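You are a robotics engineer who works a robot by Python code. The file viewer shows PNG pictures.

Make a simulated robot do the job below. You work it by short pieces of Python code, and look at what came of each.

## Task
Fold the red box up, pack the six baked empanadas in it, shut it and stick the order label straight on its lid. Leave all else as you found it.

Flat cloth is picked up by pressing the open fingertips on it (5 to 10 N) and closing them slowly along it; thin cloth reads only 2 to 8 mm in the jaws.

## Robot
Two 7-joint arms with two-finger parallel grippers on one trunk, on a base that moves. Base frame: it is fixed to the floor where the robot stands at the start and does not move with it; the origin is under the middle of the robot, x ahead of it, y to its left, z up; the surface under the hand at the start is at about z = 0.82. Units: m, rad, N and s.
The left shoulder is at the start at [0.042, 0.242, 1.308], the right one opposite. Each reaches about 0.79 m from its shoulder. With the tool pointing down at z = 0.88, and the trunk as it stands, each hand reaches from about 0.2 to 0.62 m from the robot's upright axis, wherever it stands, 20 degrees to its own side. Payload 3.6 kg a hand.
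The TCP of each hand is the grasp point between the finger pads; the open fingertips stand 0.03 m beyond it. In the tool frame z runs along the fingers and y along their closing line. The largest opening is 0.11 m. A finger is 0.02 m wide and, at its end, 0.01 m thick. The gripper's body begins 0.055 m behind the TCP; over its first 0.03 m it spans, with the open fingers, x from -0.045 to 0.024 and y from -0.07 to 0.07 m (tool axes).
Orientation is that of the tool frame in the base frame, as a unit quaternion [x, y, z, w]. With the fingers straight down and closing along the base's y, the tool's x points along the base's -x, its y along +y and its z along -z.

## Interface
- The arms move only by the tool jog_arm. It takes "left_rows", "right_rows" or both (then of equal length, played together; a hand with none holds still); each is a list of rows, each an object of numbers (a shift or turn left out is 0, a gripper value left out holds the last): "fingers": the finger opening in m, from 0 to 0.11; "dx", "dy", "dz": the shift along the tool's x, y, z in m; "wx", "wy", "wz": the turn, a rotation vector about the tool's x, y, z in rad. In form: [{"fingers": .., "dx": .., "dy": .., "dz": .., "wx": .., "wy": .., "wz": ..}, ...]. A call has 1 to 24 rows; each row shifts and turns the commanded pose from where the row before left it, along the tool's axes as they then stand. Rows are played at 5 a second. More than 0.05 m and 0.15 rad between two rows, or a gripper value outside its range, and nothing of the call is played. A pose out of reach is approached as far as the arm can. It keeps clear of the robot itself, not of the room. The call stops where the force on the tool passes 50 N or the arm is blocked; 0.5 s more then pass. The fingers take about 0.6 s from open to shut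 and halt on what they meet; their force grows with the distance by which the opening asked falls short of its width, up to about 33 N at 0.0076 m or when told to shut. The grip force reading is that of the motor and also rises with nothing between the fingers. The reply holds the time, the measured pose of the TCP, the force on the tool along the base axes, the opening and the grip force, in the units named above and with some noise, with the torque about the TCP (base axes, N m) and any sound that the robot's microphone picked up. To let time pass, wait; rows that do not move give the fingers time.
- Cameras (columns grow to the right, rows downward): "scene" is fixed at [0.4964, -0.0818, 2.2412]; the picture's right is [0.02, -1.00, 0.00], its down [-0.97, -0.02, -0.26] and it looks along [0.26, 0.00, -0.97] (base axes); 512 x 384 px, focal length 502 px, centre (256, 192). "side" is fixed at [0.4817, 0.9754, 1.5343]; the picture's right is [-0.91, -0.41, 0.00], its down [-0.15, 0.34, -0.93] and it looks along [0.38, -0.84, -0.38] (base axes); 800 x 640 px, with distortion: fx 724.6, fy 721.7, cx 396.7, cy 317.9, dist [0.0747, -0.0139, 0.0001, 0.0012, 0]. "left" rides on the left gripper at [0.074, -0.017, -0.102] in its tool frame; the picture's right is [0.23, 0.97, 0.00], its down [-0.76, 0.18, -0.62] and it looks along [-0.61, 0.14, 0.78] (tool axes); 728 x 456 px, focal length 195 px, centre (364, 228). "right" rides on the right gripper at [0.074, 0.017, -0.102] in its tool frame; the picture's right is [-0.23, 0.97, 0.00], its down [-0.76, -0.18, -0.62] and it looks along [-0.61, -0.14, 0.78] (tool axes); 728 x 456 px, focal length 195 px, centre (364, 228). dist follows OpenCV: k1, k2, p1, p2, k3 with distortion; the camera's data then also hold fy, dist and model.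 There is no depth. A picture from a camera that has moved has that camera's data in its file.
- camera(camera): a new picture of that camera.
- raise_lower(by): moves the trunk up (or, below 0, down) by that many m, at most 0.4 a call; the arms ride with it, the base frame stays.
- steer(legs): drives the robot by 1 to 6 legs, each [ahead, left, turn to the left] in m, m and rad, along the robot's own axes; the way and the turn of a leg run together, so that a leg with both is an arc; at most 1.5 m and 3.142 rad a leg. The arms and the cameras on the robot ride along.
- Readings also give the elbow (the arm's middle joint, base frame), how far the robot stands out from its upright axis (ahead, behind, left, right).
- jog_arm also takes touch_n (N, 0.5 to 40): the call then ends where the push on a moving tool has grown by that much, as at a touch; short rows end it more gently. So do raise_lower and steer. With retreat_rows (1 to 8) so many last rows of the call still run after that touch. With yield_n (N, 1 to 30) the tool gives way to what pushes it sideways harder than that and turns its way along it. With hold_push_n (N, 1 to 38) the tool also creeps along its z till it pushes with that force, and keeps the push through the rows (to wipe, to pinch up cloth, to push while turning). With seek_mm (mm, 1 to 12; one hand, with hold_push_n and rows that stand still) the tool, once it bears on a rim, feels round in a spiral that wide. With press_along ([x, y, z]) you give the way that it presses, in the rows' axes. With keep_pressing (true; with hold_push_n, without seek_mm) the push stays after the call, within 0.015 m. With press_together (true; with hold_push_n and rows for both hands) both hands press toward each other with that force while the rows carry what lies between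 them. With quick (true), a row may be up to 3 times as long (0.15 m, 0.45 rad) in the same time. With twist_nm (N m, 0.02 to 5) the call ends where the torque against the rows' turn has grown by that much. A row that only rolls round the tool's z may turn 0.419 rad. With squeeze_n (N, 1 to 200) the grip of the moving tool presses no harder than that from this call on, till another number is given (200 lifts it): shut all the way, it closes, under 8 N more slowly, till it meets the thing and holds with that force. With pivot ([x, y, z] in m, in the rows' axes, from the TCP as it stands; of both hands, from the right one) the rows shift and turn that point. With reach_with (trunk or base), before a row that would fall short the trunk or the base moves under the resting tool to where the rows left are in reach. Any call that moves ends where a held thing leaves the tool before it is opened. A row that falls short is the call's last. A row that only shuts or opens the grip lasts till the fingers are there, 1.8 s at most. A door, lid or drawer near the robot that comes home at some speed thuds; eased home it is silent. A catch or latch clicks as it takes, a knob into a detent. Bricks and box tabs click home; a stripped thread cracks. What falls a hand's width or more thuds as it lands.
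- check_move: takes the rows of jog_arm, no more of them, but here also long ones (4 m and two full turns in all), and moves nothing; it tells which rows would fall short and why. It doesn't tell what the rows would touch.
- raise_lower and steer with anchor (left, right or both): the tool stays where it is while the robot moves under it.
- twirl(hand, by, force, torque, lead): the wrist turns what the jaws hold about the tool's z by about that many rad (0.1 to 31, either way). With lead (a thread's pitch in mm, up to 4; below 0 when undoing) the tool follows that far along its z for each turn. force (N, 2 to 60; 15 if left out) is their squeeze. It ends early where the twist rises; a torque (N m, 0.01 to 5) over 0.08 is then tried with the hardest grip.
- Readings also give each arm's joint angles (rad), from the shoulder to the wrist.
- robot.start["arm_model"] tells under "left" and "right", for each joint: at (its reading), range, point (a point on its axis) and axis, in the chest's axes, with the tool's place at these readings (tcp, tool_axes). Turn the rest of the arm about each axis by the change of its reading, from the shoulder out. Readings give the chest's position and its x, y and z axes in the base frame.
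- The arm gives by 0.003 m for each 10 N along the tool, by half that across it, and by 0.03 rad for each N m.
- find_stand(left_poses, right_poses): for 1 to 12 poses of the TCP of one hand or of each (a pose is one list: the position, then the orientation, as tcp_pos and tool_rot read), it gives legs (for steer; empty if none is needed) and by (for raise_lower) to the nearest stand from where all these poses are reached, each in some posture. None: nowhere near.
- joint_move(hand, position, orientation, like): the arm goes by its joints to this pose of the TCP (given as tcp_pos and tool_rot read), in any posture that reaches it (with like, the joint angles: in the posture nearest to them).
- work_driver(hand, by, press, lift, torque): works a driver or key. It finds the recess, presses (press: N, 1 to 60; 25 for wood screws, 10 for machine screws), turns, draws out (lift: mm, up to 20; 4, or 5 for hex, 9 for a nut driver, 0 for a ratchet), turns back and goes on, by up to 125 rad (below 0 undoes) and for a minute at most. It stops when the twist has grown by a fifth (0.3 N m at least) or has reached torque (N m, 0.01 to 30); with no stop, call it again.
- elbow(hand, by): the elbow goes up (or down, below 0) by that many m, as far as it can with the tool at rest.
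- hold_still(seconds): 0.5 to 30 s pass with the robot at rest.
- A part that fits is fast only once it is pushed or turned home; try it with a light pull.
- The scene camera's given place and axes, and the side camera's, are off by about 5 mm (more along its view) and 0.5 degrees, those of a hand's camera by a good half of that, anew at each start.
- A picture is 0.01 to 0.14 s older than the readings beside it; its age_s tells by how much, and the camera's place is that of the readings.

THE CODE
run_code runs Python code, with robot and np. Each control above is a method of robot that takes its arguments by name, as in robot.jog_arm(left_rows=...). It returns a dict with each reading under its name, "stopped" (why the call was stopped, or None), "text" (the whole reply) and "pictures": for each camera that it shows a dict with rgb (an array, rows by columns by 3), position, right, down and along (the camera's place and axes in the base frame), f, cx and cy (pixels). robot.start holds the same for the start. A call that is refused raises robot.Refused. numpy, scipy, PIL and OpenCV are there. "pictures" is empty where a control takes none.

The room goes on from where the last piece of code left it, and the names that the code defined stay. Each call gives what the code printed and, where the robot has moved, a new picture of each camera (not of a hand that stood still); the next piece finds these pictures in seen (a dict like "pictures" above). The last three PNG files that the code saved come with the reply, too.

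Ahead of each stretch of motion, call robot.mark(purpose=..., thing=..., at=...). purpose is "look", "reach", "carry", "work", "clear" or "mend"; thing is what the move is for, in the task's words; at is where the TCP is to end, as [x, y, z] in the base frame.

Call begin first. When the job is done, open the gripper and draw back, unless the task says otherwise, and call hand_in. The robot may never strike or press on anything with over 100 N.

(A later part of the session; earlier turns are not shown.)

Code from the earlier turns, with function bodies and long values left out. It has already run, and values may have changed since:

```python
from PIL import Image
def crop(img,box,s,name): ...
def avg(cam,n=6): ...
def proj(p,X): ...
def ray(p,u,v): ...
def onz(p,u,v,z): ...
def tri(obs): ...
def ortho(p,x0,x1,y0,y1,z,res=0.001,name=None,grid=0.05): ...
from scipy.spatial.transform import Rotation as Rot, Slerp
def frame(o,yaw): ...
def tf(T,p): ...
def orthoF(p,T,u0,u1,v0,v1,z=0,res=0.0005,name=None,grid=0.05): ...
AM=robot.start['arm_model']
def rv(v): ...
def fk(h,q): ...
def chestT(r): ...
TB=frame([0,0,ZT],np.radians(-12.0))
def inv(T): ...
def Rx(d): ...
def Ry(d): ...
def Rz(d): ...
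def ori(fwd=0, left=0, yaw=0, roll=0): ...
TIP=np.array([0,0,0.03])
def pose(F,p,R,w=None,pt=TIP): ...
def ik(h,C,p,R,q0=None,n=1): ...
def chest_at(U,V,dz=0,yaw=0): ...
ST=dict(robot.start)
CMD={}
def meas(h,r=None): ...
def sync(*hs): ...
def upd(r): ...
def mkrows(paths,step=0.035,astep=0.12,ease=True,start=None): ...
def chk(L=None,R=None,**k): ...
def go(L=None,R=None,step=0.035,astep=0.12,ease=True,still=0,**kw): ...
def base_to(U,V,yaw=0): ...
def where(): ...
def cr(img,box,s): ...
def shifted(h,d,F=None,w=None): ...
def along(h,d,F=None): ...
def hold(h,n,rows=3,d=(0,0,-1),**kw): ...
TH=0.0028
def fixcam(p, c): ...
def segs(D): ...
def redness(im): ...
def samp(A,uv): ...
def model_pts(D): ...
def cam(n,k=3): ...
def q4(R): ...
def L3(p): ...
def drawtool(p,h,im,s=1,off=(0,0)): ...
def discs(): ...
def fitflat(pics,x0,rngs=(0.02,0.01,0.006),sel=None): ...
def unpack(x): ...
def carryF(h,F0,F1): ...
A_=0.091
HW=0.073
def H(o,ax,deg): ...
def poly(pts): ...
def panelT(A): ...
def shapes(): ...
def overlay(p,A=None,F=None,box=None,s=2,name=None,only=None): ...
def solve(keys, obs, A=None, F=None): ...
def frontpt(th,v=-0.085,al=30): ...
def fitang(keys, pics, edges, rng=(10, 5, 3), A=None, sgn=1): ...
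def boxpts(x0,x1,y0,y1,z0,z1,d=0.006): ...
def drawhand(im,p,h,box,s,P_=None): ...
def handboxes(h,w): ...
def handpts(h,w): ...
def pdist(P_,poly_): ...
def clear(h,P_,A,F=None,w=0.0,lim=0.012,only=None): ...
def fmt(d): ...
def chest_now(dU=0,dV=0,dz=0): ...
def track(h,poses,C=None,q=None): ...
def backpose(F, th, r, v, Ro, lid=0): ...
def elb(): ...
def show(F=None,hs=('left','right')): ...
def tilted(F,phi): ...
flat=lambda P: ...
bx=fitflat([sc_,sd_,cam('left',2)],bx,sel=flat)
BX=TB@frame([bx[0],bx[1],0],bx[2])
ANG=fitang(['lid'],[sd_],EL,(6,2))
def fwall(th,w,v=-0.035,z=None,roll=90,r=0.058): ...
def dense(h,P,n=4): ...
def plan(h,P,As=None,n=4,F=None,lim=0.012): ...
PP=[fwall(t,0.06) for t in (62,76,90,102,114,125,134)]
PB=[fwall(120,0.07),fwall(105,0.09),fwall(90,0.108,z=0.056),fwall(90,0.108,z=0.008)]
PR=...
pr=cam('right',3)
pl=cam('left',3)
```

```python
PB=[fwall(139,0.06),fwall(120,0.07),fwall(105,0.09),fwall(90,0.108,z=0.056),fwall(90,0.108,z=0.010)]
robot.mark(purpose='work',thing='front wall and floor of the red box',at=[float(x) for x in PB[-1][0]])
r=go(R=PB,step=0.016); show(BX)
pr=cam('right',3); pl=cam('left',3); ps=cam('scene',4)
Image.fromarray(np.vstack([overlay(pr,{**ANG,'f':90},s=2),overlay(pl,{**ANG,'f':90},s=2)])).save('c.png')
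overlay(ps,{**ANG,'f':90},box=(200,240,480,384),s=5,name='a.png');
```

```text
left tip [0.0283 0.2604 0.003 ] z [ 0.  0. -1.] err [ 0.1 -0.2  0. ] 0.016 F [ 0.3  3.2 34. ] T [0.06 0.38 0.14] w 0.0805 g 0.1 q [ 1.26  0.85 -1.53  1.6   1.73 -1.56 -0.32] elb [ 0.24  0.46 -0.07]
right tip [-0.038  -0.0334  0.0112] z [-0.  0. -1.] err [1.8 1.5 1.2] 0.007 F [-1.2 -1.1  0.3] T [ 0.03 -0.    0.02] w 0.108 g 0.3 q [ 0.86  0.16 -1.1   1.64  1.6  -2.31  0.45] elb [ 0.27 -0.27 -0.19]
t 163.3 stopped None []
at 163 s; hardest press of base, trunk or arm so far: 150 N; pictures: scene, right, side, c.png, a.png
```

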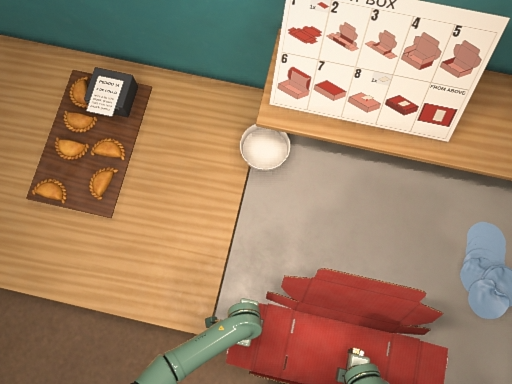

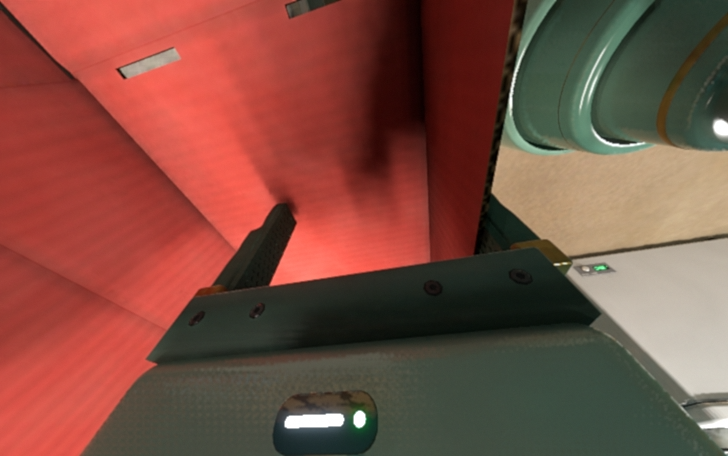

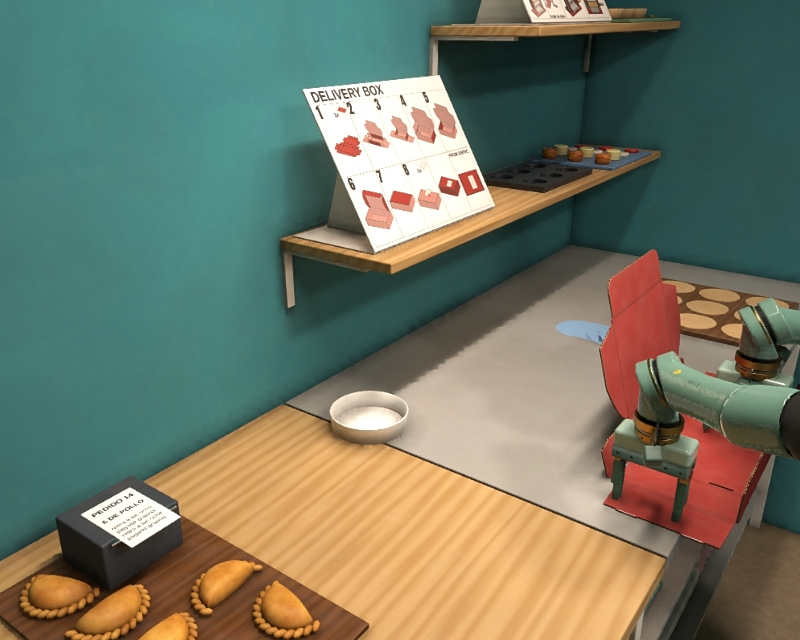

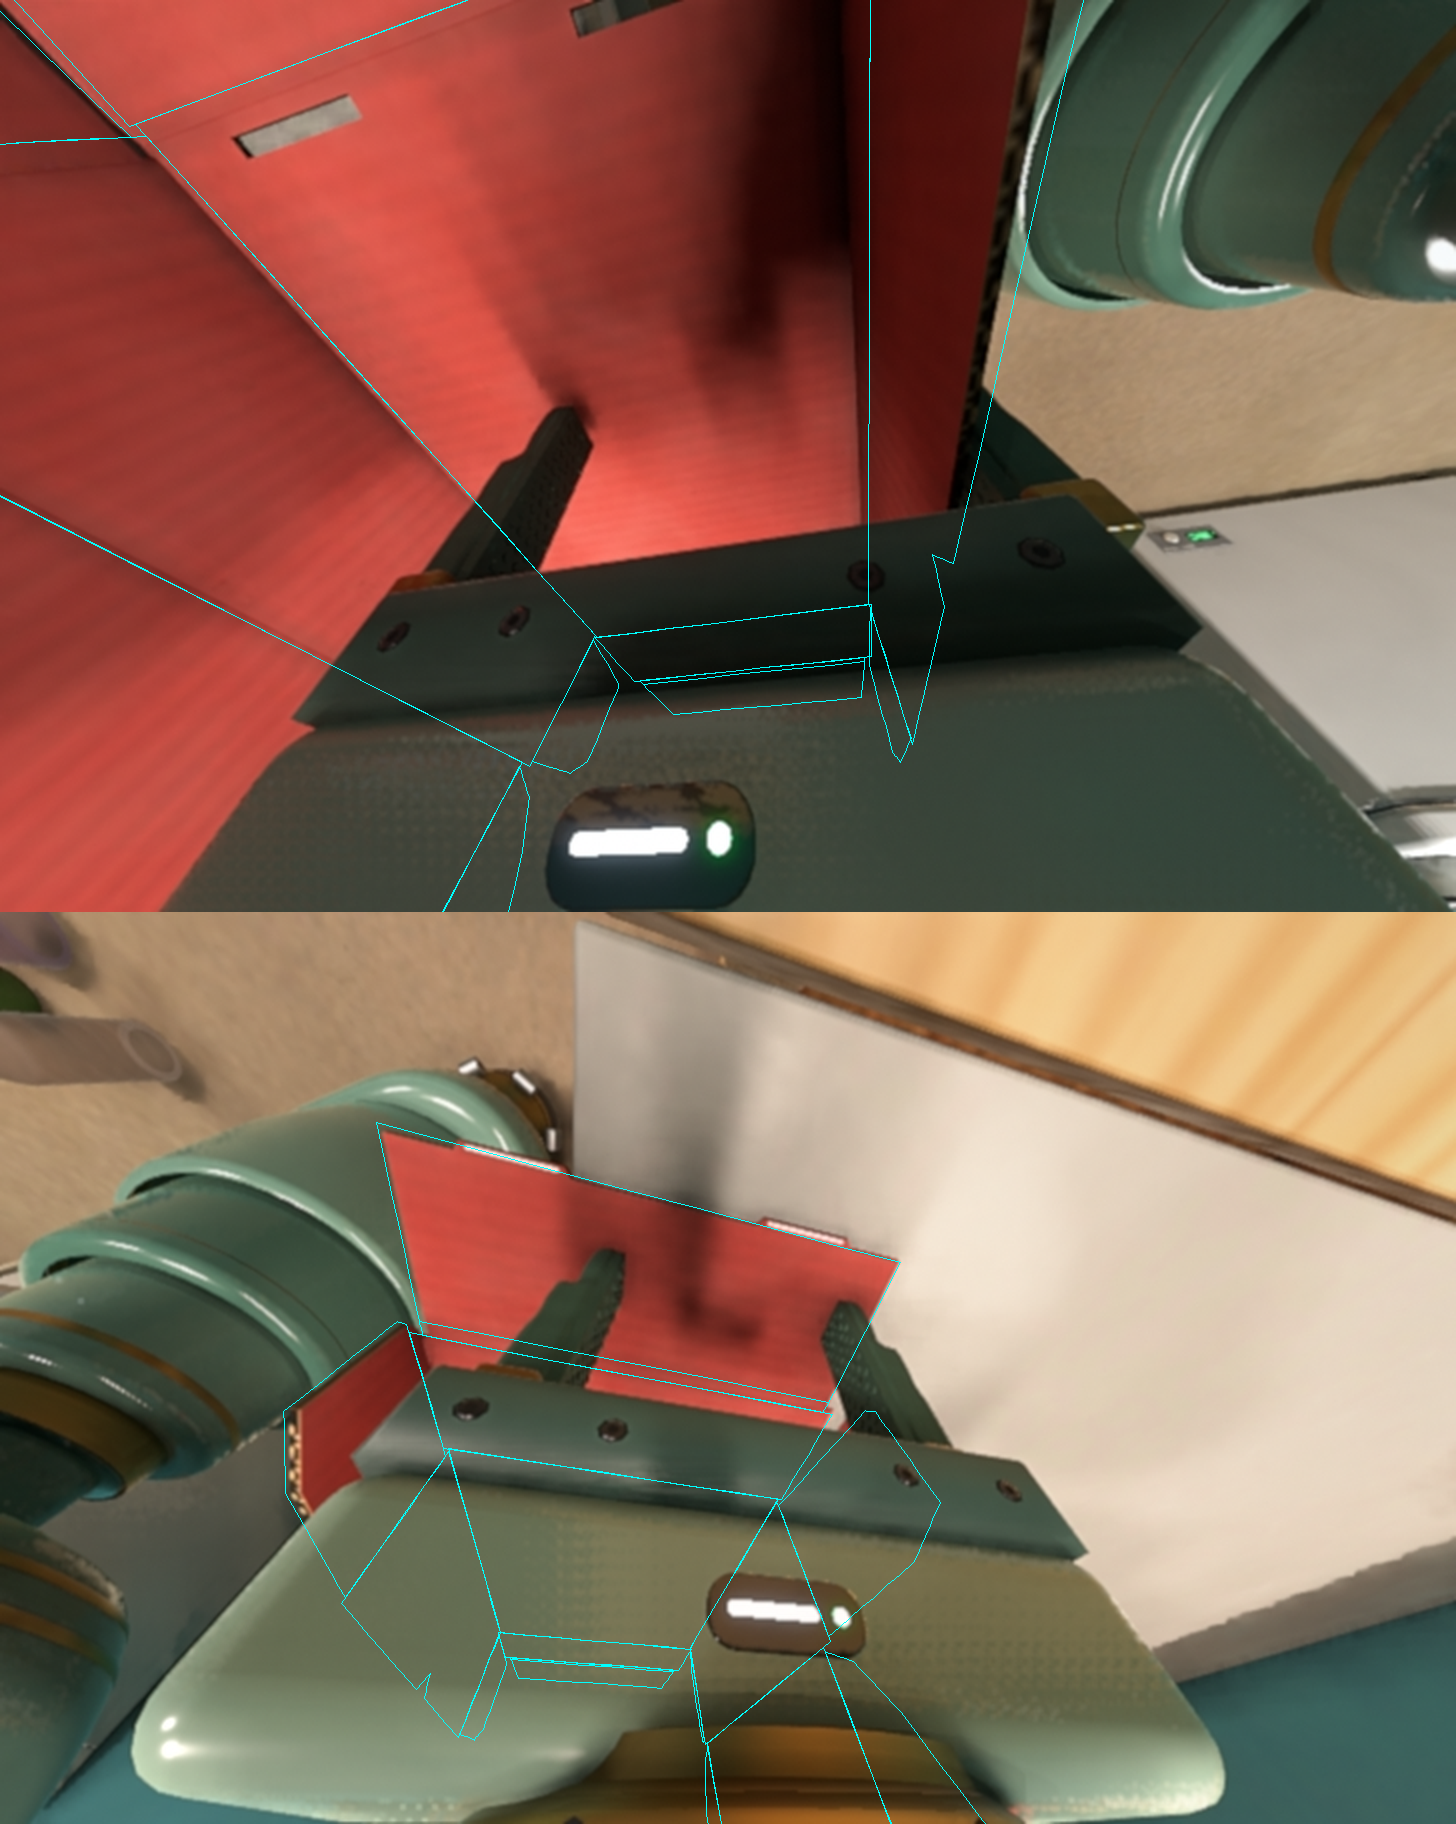

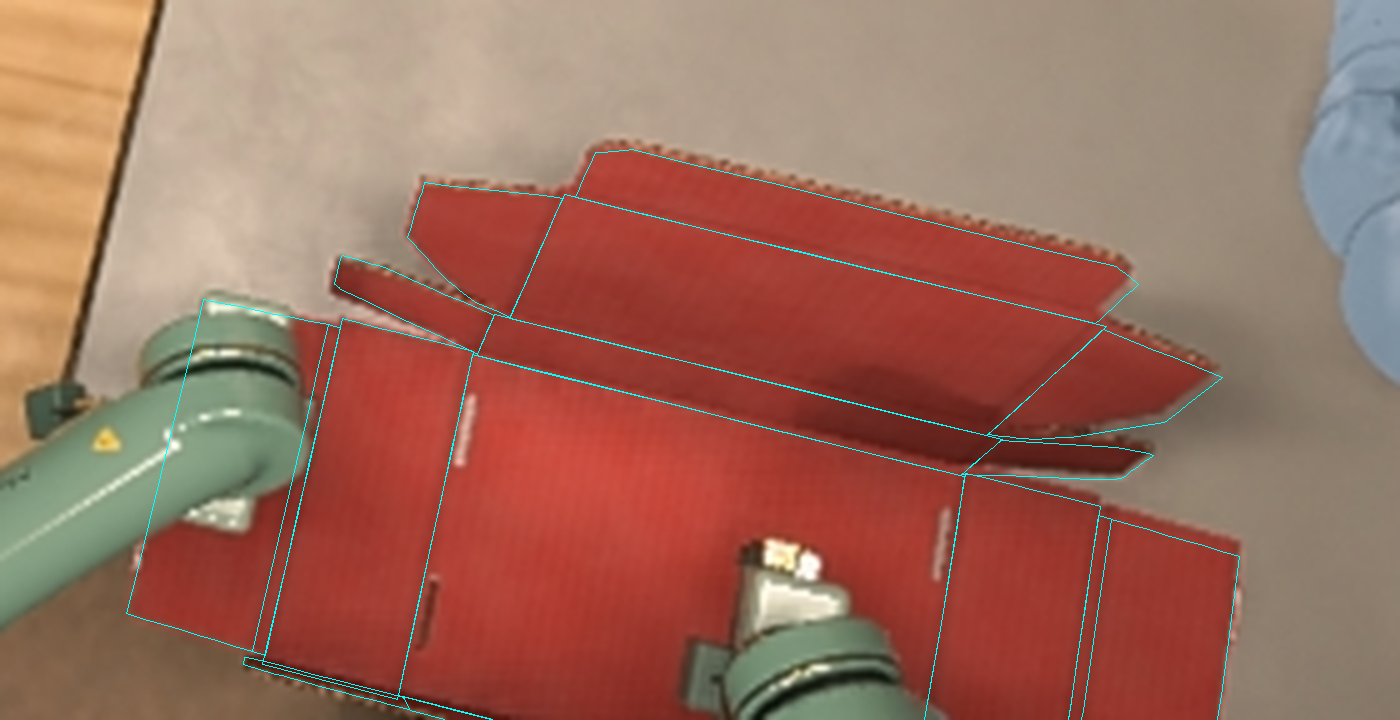

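```python
r=hold('right',24,rows=5,keep_pressing=True); show(BX)
pr=cam('right',4); pl=cam('left',4); ps=cam('scene',8); pd=cam('side',6)
bx=fitflat([ps,pd,pl],bx,(0.008,0.005),sel=flat); BX=TB@frame([bx[0],bx[1],0],bx[2])
ANG['f']=90
ANG=fitang(['b'],[ps,pd],[('tuck',(0.41,-0.1),(0.41,0.1)),('wL',(0.243,0.191),(0.317,0.191))],rng=(3,1))
Image.fromarray(np.vstack([overlay(pr,s=2),overlay(pl,s=2)])).save('c.png')
overlay(ps,box=(200,240,480,384),s=5,name='a.png'); overlay(pd,box=(560,230,800,570),s=4,name='b.png');
```

```text
left tip [0.0283 0.2604 0.003 ] z [ 0.  0. -1.] err [ 0.1 -0.2  0. ] 0.016 F [ 5.4  3.1 30.4] T [0.02 0.45 0.11] w 0.0804 g 0.1 q [ 1.26  0.84 -1.53  1.6   1.73 -1.56 -0.32] elb [ 0.24  0.46 -0.07]
right tip [-0.0385 -0.032   0.0008] z [ 0.04  0.   -1.  ] err [0. 0. 0.] 0.0 F [-8.6 -4.1 23.7] T [-0.2  -1.12 -0.17] w 0.1071 g 0.0 q [ 0.83  0.16 -1.1   1.64  1.5  -2.26  0.41] elb [ 0.26 -0.26 -0.2 ]
t 164.5 stopped None []
fit [0.0347 0.1165] -0.13 [20, 18, 10] 0.15
{'b': 74.5}
at 165 s; hardest press of base, trunk or arm so far: 150 N; pictures: scene, right, side, c.png, a.png, b.png
```

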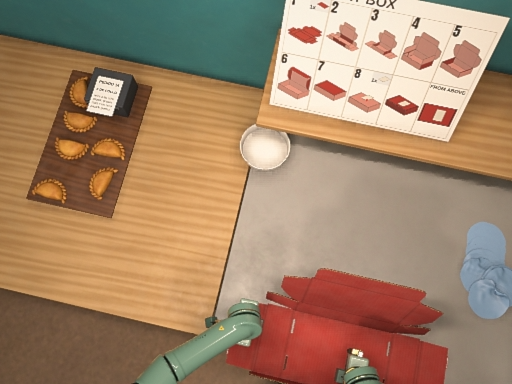

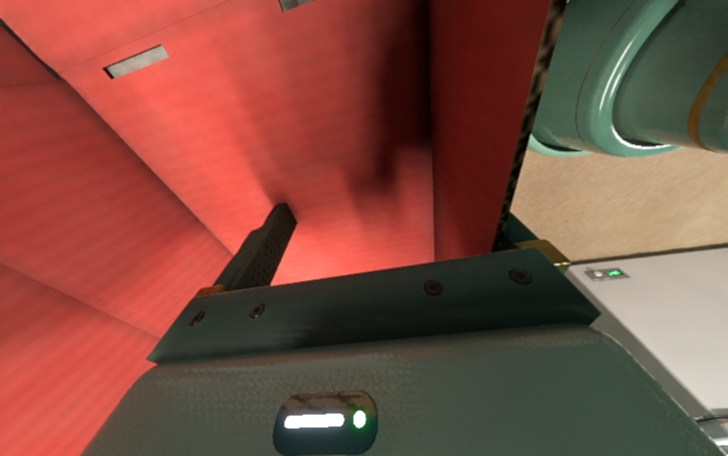

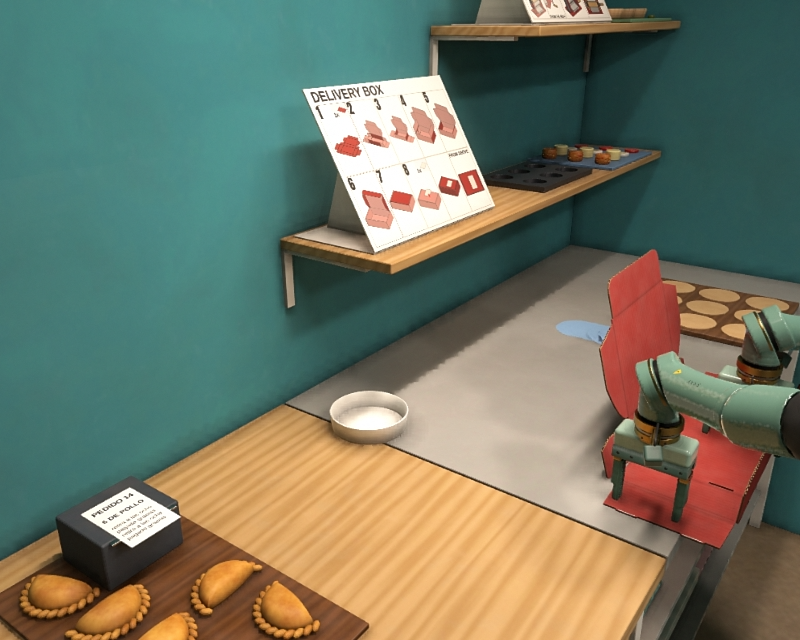

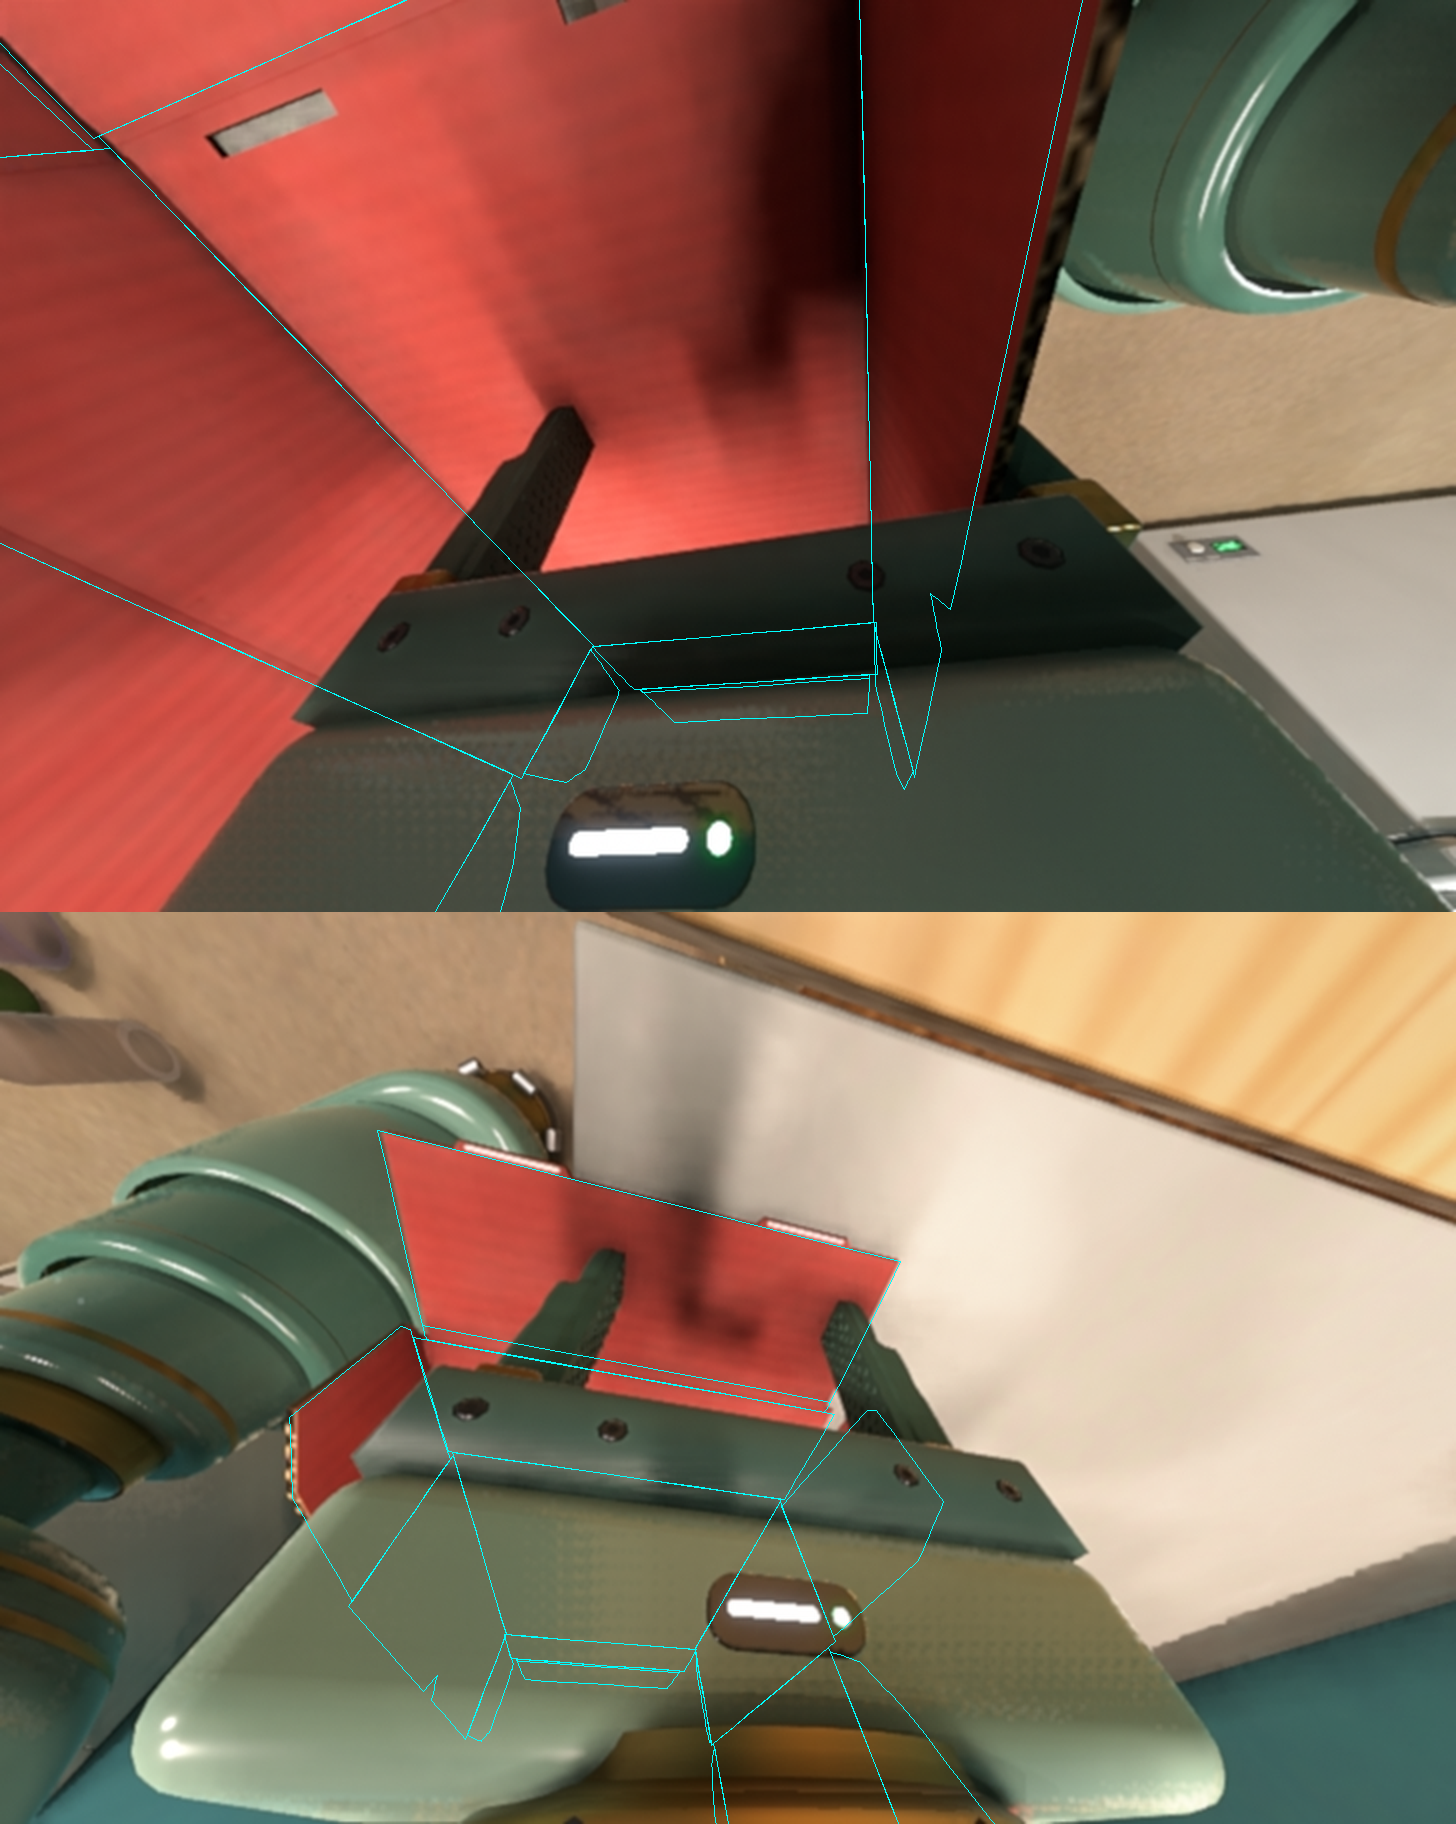

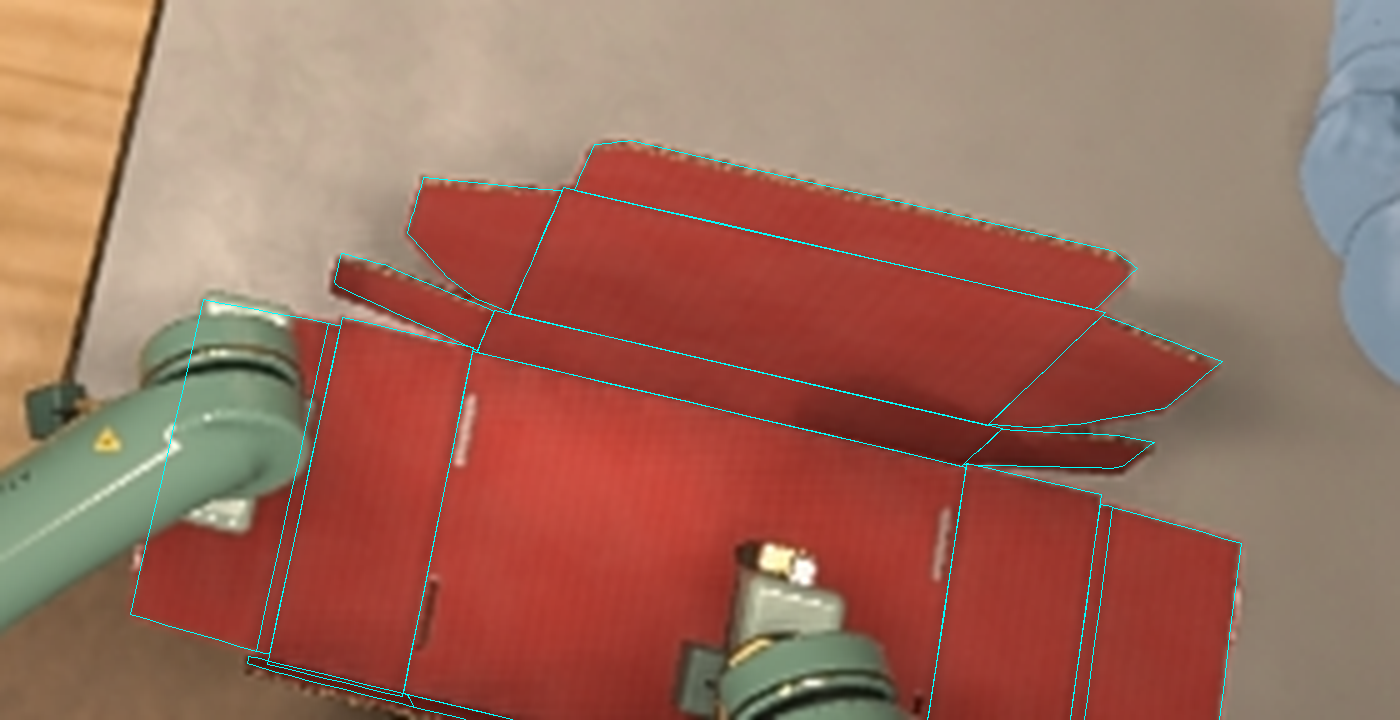

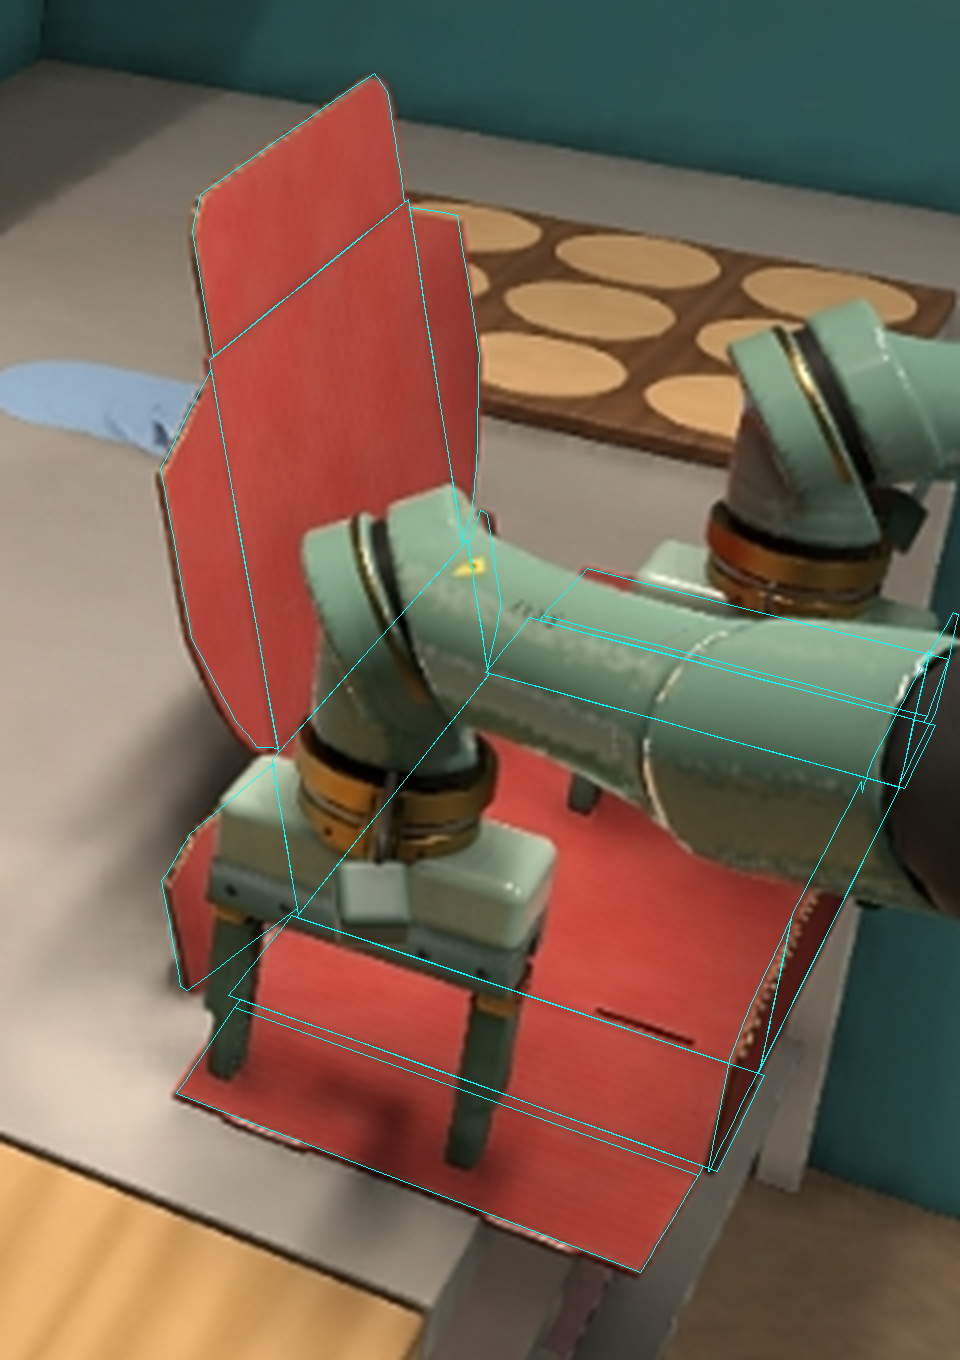

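```python
ANG['f']=88.5
def onpanel(k,A,uv,Ro,w=0.0,gap=0.0,F=None,outer=True):
    # closed fingertip touching the outer (print) face of panel k near flat coords uv
    F=BX if F is None else F; T=F@panelT(A)[k]; Rw=F[:3,:3]@Ro; n=T[:3,2]*(1 if outer else -1)
    tip=np.array([[a,b*(w/2+0.0095),0.03] for a in(-.01,.01) for b in(-1,1)]); off=max((tip-TIP)@Rw.T@n)
    c=tf(T,[uv[0],uv[1],0 if outer else TH])-n*(off+gap); return (c-Rw@TIP,Rw,w)
def earpose(k,th,Ro,A=None,s=0.06,h=0.026,gap=0.0):
    A={**(A or ANG),k:th}; su=-1 if k[1]=='f' else 1; sv=1 if k[2]=='L' else -1
    return onpanel(k,A,(su*(0.091+h),sv*(0.135+s)),Ro,0.0,gap),A
for nm,Ro in (('a',ori(0,-38,0,0)),('b',ori(8,-38,0,0)),('c',ori(15,-38,0,0)),('d',ori(10,-30,0,-40))):
    print(nm)
    e0,A0=earpose('ebL',-12,Ro,gap=0.016,s=0.07)
    P=[shifted('left',[0,0,0.03]),pose(BX,[0.08,0.275,0.05],ori(4,-20,0,-45),0.02),pose(BX,[0.125,0.255,0.045],Ro,0.0),e0]; As=[None]*4
    for th in (0,30,60,90,115,138):
        e,A=earpose('ebL',th,Ro,{**ANG,'b':80 if th<70 else 75}); P.append(e); As.append(A)
    plan('left',P,As)
```

```text
a
0 tip [0.028 0.261 0.033] e 0.0001 [ 1.32  0.87 -1.53  1.65  1.8  -1.62 -0.29] elb [ 0.24  0.46 -0.05] {'fin:table': 10, 'fin:iL': 8}
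1 tip [0.08  0.275 0.05 ] e 0.0000 [ 1.28  0.91 -1.4   1.38  2.05 -1.37 -0.01] elb [ 0.23  0.47 -0.06] {}
2 tip [0.125 0.255 0.045] e 0.0001 [ 1.28  0.66 -1.39  0.78  2.54 -1.54  0.36] elb [ 0.27  0.41 -0.07] {}
3 tip [0.139 0.198 0.017] e 0.0000 [ 1.26  0.51 -1.4   0.68  2.49 -1.45  0.34] elb [ 0.29  0.37 -0.08] {'fin:ebL': 0, 'fin:table': 11}
4 tip [0.109 0.195 0.026] e 0.0000 [ 1.24  0.67 -1.43  1.    2.43 -1.33  0.45] elb [ 0.27  0.41 -0.08] {'fin:ebL': 0}
5 tip [0.08  0.195 0.031] e 0.0000 [ 1.23  0.79 -1.45  1.22  2.37 -1.25  0.51] elb [ 0.25  0.44 -0.08] {'fin:ebL': 0}
6 tip [0.052 0.178 0.036] e 0.0000 [ 1.23  0.85 -1.48  1.41  2.29 -1.16  0.59] elb [ 0.23  0.46 -0.07] {'fin:ebL': 0}
7 tip [0.04  0.145 0.043] e 0.0000 [ 1.25  0.84 -1.5   1.51  2.21 -1.09  0.7 ] elb [ 0.24  0.46 -0.07] {'fin:ebL': 0}
8 tip [0.04  0.121 0.043] e 0.0001 [ 1.26  0.8  -1.52  1.53  2.17 -1.06  0.76] elb [ 0.25  0.45 -0.07] {'fin:ebL': 0}
9 tip [0.049 0.1   0.041] e 0.0001 [ 1.26  0.73 -1.53  1.48  2.15 -1.05  0.78] elb [ 0.26  0.43 -0.07] {'fin:ebL': 0}
b
0 tip [0.028 0.261 0.033] e 0.0001 [ 1.32  0.87 -1.53  1.65  1.8  -1.62 -0.29] elb [ 0.24  0.46 -0.05] {'fin:table': 10, 'fin:iL': 8}
1 tip [0.08  0.275 0.05 ] e 0.0000 [ 1.28  0.91 -1.4   1.38  2.05 -1.37 -0.01] elb [ 0.23  0.47 -0.06] {}
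2 tip [0.125 0.255 0.045] e 0.0000 [ 1.22  0.8  -1.36  1.04  2.4  -1.27  0.37] elb [ 0.25  0.44 -0.07] {}
3 tip [0.138 0.198 0.017] e 0.0000 [ 1.2   0.66 -1.38  0.98  2.33 -1.17  0.38] elb [ 0.27  0.41 -0.09] {'fin:ebL': 0, 'fin:table': 10}
4 tip [0.109 0.195 0.026] e 0.0000 [ 1.2   0.78 -1.41  1.21  2.27 -1.09  0.47] elb [ 0.25  0.44 -0.08] {'fin:ebL': 0}
5 tip [0.08  0.195 0.031] e 0.0000 [ 1.19  0.87 -1.44  1.39  2.21 -1.02  0.53] elb [ 0.23  0.46 -0.08] {'fin:ebL': 0}
6 tip [0.052 0.178 0.036] e 0.0000 [ 1.19  0.93 -1.47  1.56  2.11 -0.94  0.63] elb [ 0.21  0.48 -0.08] {'fin:ebL': 0}
7 tip [0.04  0.146 0.043] e 0.0000 [ 1.22  0.92 -1.51  1.65  2.   -0.89  0.77] elb [ 0.22  0.47 -0.07] {'fin:ebL': 0}
8 tip [0.04  0.121 0.043] e 0.0001 [ 1.23  0.86 -1.53  1.66  1.94 -0.87  0.85] elb [ 0.23  0.46 -0.07] {'fin:ebL': 0}
9 tip [0.05  0.099 0.041] e 0.0001 [ 1.24  0.8  -1.54  1.62  1.91 -0.86  0.89] elb [ 0.25  0.44 -0.08] {'fin:ebL': 0}
c
0 tip [0.028 0.261 0.033] e 0.0001 [ 1.32  0.87 -1.53  1.65  1.8  -1.62 -0.29] elb [ 0.24  0.46 -0.05] {'fin:table': 10, 'fin:iL': 8}
1 tip [0.08  0.275 0.05 ] e 0.0000 [ 1.28  0.91 -1.4   1.38  2.05 -1.37 -0.01] elb [ 0.23  0.47 -0.06] {}
2 tip [0.125 0.255 0.045] e 0.0001 [ 1.17  0.88 -1.34  1.21  2.28 -1.05  0.37] elb [ 0.22  0.46 -0.08] {}
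3 tip [0.137 0.198 0.017] e 0.0000 [ 1.16  0.75 -1.38  1.16  2.18 -0.95  0.41] elb [ 0.25  0.43 -0.09] {'fin:ebL': 0, 'fin:table': 9}
4 tip [0.108 0.195 0.026] e 0.0000 [ 1.16  0.85 -1.41  1.36  2.11 -0.88  0.51] elb [ 0.23  0.46 -0.09] {'fin:ebL': 0}
5 tip [0.08  0.195 0.031] e 0.0000 [ 1.15  0.94 -1.44  1.51  2.04 -0.82  0.58] elb [ 0.21  0.48 -0.08] {'fin:ebL': 0}
6 tip [0.052 0.179 0.036] e 0.0000 [ 1.16  0.99 -1.48  1.67  1.91 -0.76  0.71] elb [ 0.2   0.49 -0.08] {'fin:ebL': 0}
7 tip [0.04  0.147 0.043] e 0.0000 [ 1.19  0.97 -1.52  1.76  1.76 -0.73  0.9 ] elb [ 0.21  0.48 -0.07] {'fin:ebL': 0}
8 tip [0.041 0.12  0.043] e 0.0000 [ 1.2   0.91 -1.54  1.77  1.67 -0.72  1.01] elb [ 0.22  0.47 -0.08] {'fin:ebL': 0}
9 tip [0.05  0.099 0.041] e 0.0001 [ 1.21  0.84 -1.55  1.73  1.64 -0.72  1.06] elb [ 0.24  0.45 -0.08] {'fin:ebL': 0}
d
0 tip [0.028 0.261 0.033] e 0.0001 [ 1.32  0.87 -1.53  1.65  1.8  -1.62 -0.29] elb [ 0.24  0.46 -0.05] {'fin:table': 10, 'fin:iL': 8}
1 tip [0.08  0.275 0.05 ] e 0.0000 [ 1.28  0.91 -1.4   1.38  2.05 -1.37 -0.01] elb [ 0.23  0.47 -0.06] {}
2 tip [0.125 0.255 0.045] e 0.0000 [ 1.21  0.82 -1.31  1.18  2.14 -1.23 -0.15] elb [ 0.24  0.45 -0.07] {}
3 tip [0.141 0.197 0.016] e 0.0000 [ 1.2   0.67 -1.34  1.09  2.06 -1.15 -0.12] elb [ 0.27  0.41 -0.09] {'fin:ebL': 0, 'fin:table': 9}
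4 tip [0.111 0.195 0.026] e 0.0000 [ 1.19  0.78 -1.37  1.31  2.   -1.1  -0.01] elb [ 0.25  0.44 -0.08] {'fin:ebL': 0}
5 tip [0.079 0.195 0.031] e 0.0000 [ 1.18  0.87 -1.39  1.5   1.93 -1.06  0.08] elb [ 0.23  0.46 -0.08] {'fin:ebL': 0}
6 tip [0.051 0.176 0.036] e 0.0000 [ 1.17  0.92 -1.42  1.65  1.84 -1.01  0.21] elb [ 0.22  0.47 -0.08] {'fin:ebL': 0}
7 tip [0.04  0.15  0.043] e 0.0000 [ 1.19  0.9  -1.44  1.73  1.76 -1.01  0.34] elb [ 0.22  0.47 -0.08] {'fin:ebL': 0}
8 tip [0.04  0.122 0.043] e 0.0001 [ 1.2   0.84 -1.46  1.74  1.7  -1.01  0.43] elb [ 0.23  0.45 -0.08] {'fin:ebL': 0}
9 tip [0.051 0.098 0.04 ] e 0.0001 [ 1.21  0.76 -1.46  1.68  1.68 -1.02  0.46] elb [ 0.25  0.44 -0.08] {'fin:ebL': 0}
at 165 s; hardest press of base, trunk or arm so far: 150 N; pictures: none, as the robot has not moved
```

```python
RL=ori(3,-38,0,0)
P1=[shifted('left',[0,0,0.035],w=0.078),pose(BX,[0.095,0.275,0.05],ori(2,-22,0,-40),0.02),pose(BX,[0.147,0.25,0.038],RL,0.0),pose(BX,[0.148,0.198,0.026],RL,0.0)]
P2=[];As=[]
for th in (-8,10,30,50,70,90,108,126,142):
    e,A=earpose('ebL',th,RL,{**ANG,'b':80 if th<70 else 75}); P2.append(e); As.append(A)
plan('left',P1+P2,[None]*4+As)
t=chk(L=P1+P2)
if 'every row' in t:
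    robot.mark(purpose='reach',thing='back left ear of the red box',at=[float(x) for x in P1[-1][0]])
    r=go(L=P1,step=0.03,astep=0.14); show(BX)
    pl=cam('left',3); pd=cam('side',3)
    overlay(pl,s=2,name='c.png'); overlay(pd,box=(560,230,800,570),s=4,name='b.png')
```

```text
0 tip [0.028 0.261 0.038] e 0.0000 [ 1.33  0.87 -1.52  1.66  1.81 -1.63 -0.28] elb [ 0.24  0.46 -0.05] {'fin:table': 12, 'fin:iL': 9}
1 tip [0.095 0.275 0.05 ] e 0.0000 [ 1.3   0.85 -1.41  1.23  2.15 -1.43 -0.  ] elb [ 0.24  0.46 -0.06] {}
2 tip [0.147 0.25  0.038] e 0.0001 [ 1.28  0.58 -1.36  0.64  2.52 -1.51  0.3 ] elb [ 0.29  0.39 -0.07] {}
3 tip [0.148 0.198 0.026] e 0.0000 [ 1.26  0.54 -1.39  0.74  2.45 -1.38  0.36] elb [ 0.29  0.38 -0.08] {'fin:ebL': 11}
4 tip [0.116 0.193 0.025] e 0.0000 [ 1.23  0.68 -1.42  1.04  2.38 -1.25  0.44] elb [ 0.27  0.42 -0.08] {'fin:ebL': 0}
5 tip [0.1   0.197 0.028] e 0.0001 [ 1.22  0.75 -1.43  1.15  2.35 -1.21  0.47] elb [ 0.25  0.43 -0.08] {'fin:ebL': 0}
6 tip [0.08  0.195 0.031] e 0.0000 [ 1.22  0.82 -1.45  1.28  2.31 -1.16  0.51] elb [ 0.24  0.45 -0.08] {'fin:ebL': 0}
7 tip [0.06  0.186 0.035] e 0.0000 [ 1.21  0.87 -1.46  1.41  2.26 -1.1   0.57] elb [ 0.23  0.46 -0.08] {'fin:ebL': 0}
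8 tip [0.048 0.169 0.041] e 0.0000 [ 1.22  0.89 -1.48  1.51  2.2  -1.06  0.65] elb [ 0.23  0.47 -0.07] {'fin:ebL': 0}
9 tip [0.04  0.146 0.043] e 0.0000 [ 1.24  0.87 -1.51  1.57  2.14 -1.01  0.72] elb [ 0.23  0.46 -0.07] {'fin:ebL': 0}
10 tip [0.039 0.128 0.044] e 0.0001 [ 1.25  0.84 -1.52  1.58  2.1  -0.99  0.77] elb [ 0.24  0.45 -0.07] {'fin:ebL': 0}
11 tip [0.043 0.111 0.043] e 0.0000 [ 1.25  0.8  -1.53  1.57  2.08 -0.98  0.8 ] elb [ 0.25  0.44 -0.07] {'fin:ebL': 0}
12 tip [0.052 0.096 0.04 ] e 0.0000 [ 1.26  0.74 -1.53  1.52  2.07 -0.98  0.81] elb [ 0.26  0.43 -0.08] {'fin:ebL': 0}
check: every row is in reach
left tip [0.1467 0.2    0.0106] z [ 0.06 -0.61 -0.79] err [ -1.5   2.  -15.4] 0.009 F [-0.6  0.3  0.3] T [-0.01 -0.   -0.02] w 0.0 g 23.9 q [ 1.23  0.54 -1.37  0.72  2.43 -1.36  0.33] elb [ 0.29  0.37 -0.09]
right tip [-0.039  -0.0305 -0.0003] z [ 0.05  0.   -1.  ] err [ 3.1  0.  -1.1] 0.012 F [-4.7 -4.2 23.6] T [-0.15 -1.23 -0.23] w 0.1079 g 0.0 q [ 0.83  0.16 -1.11  1.64  1.48 -2.25  0.41] elb [ 0.26 -0.27 -0.2 ]
t 169.1 stopped None []
at 169 s; hardest press of base, trunk or arm so far: 150 N; pictures: scene, left, side, c.png, b.png
```

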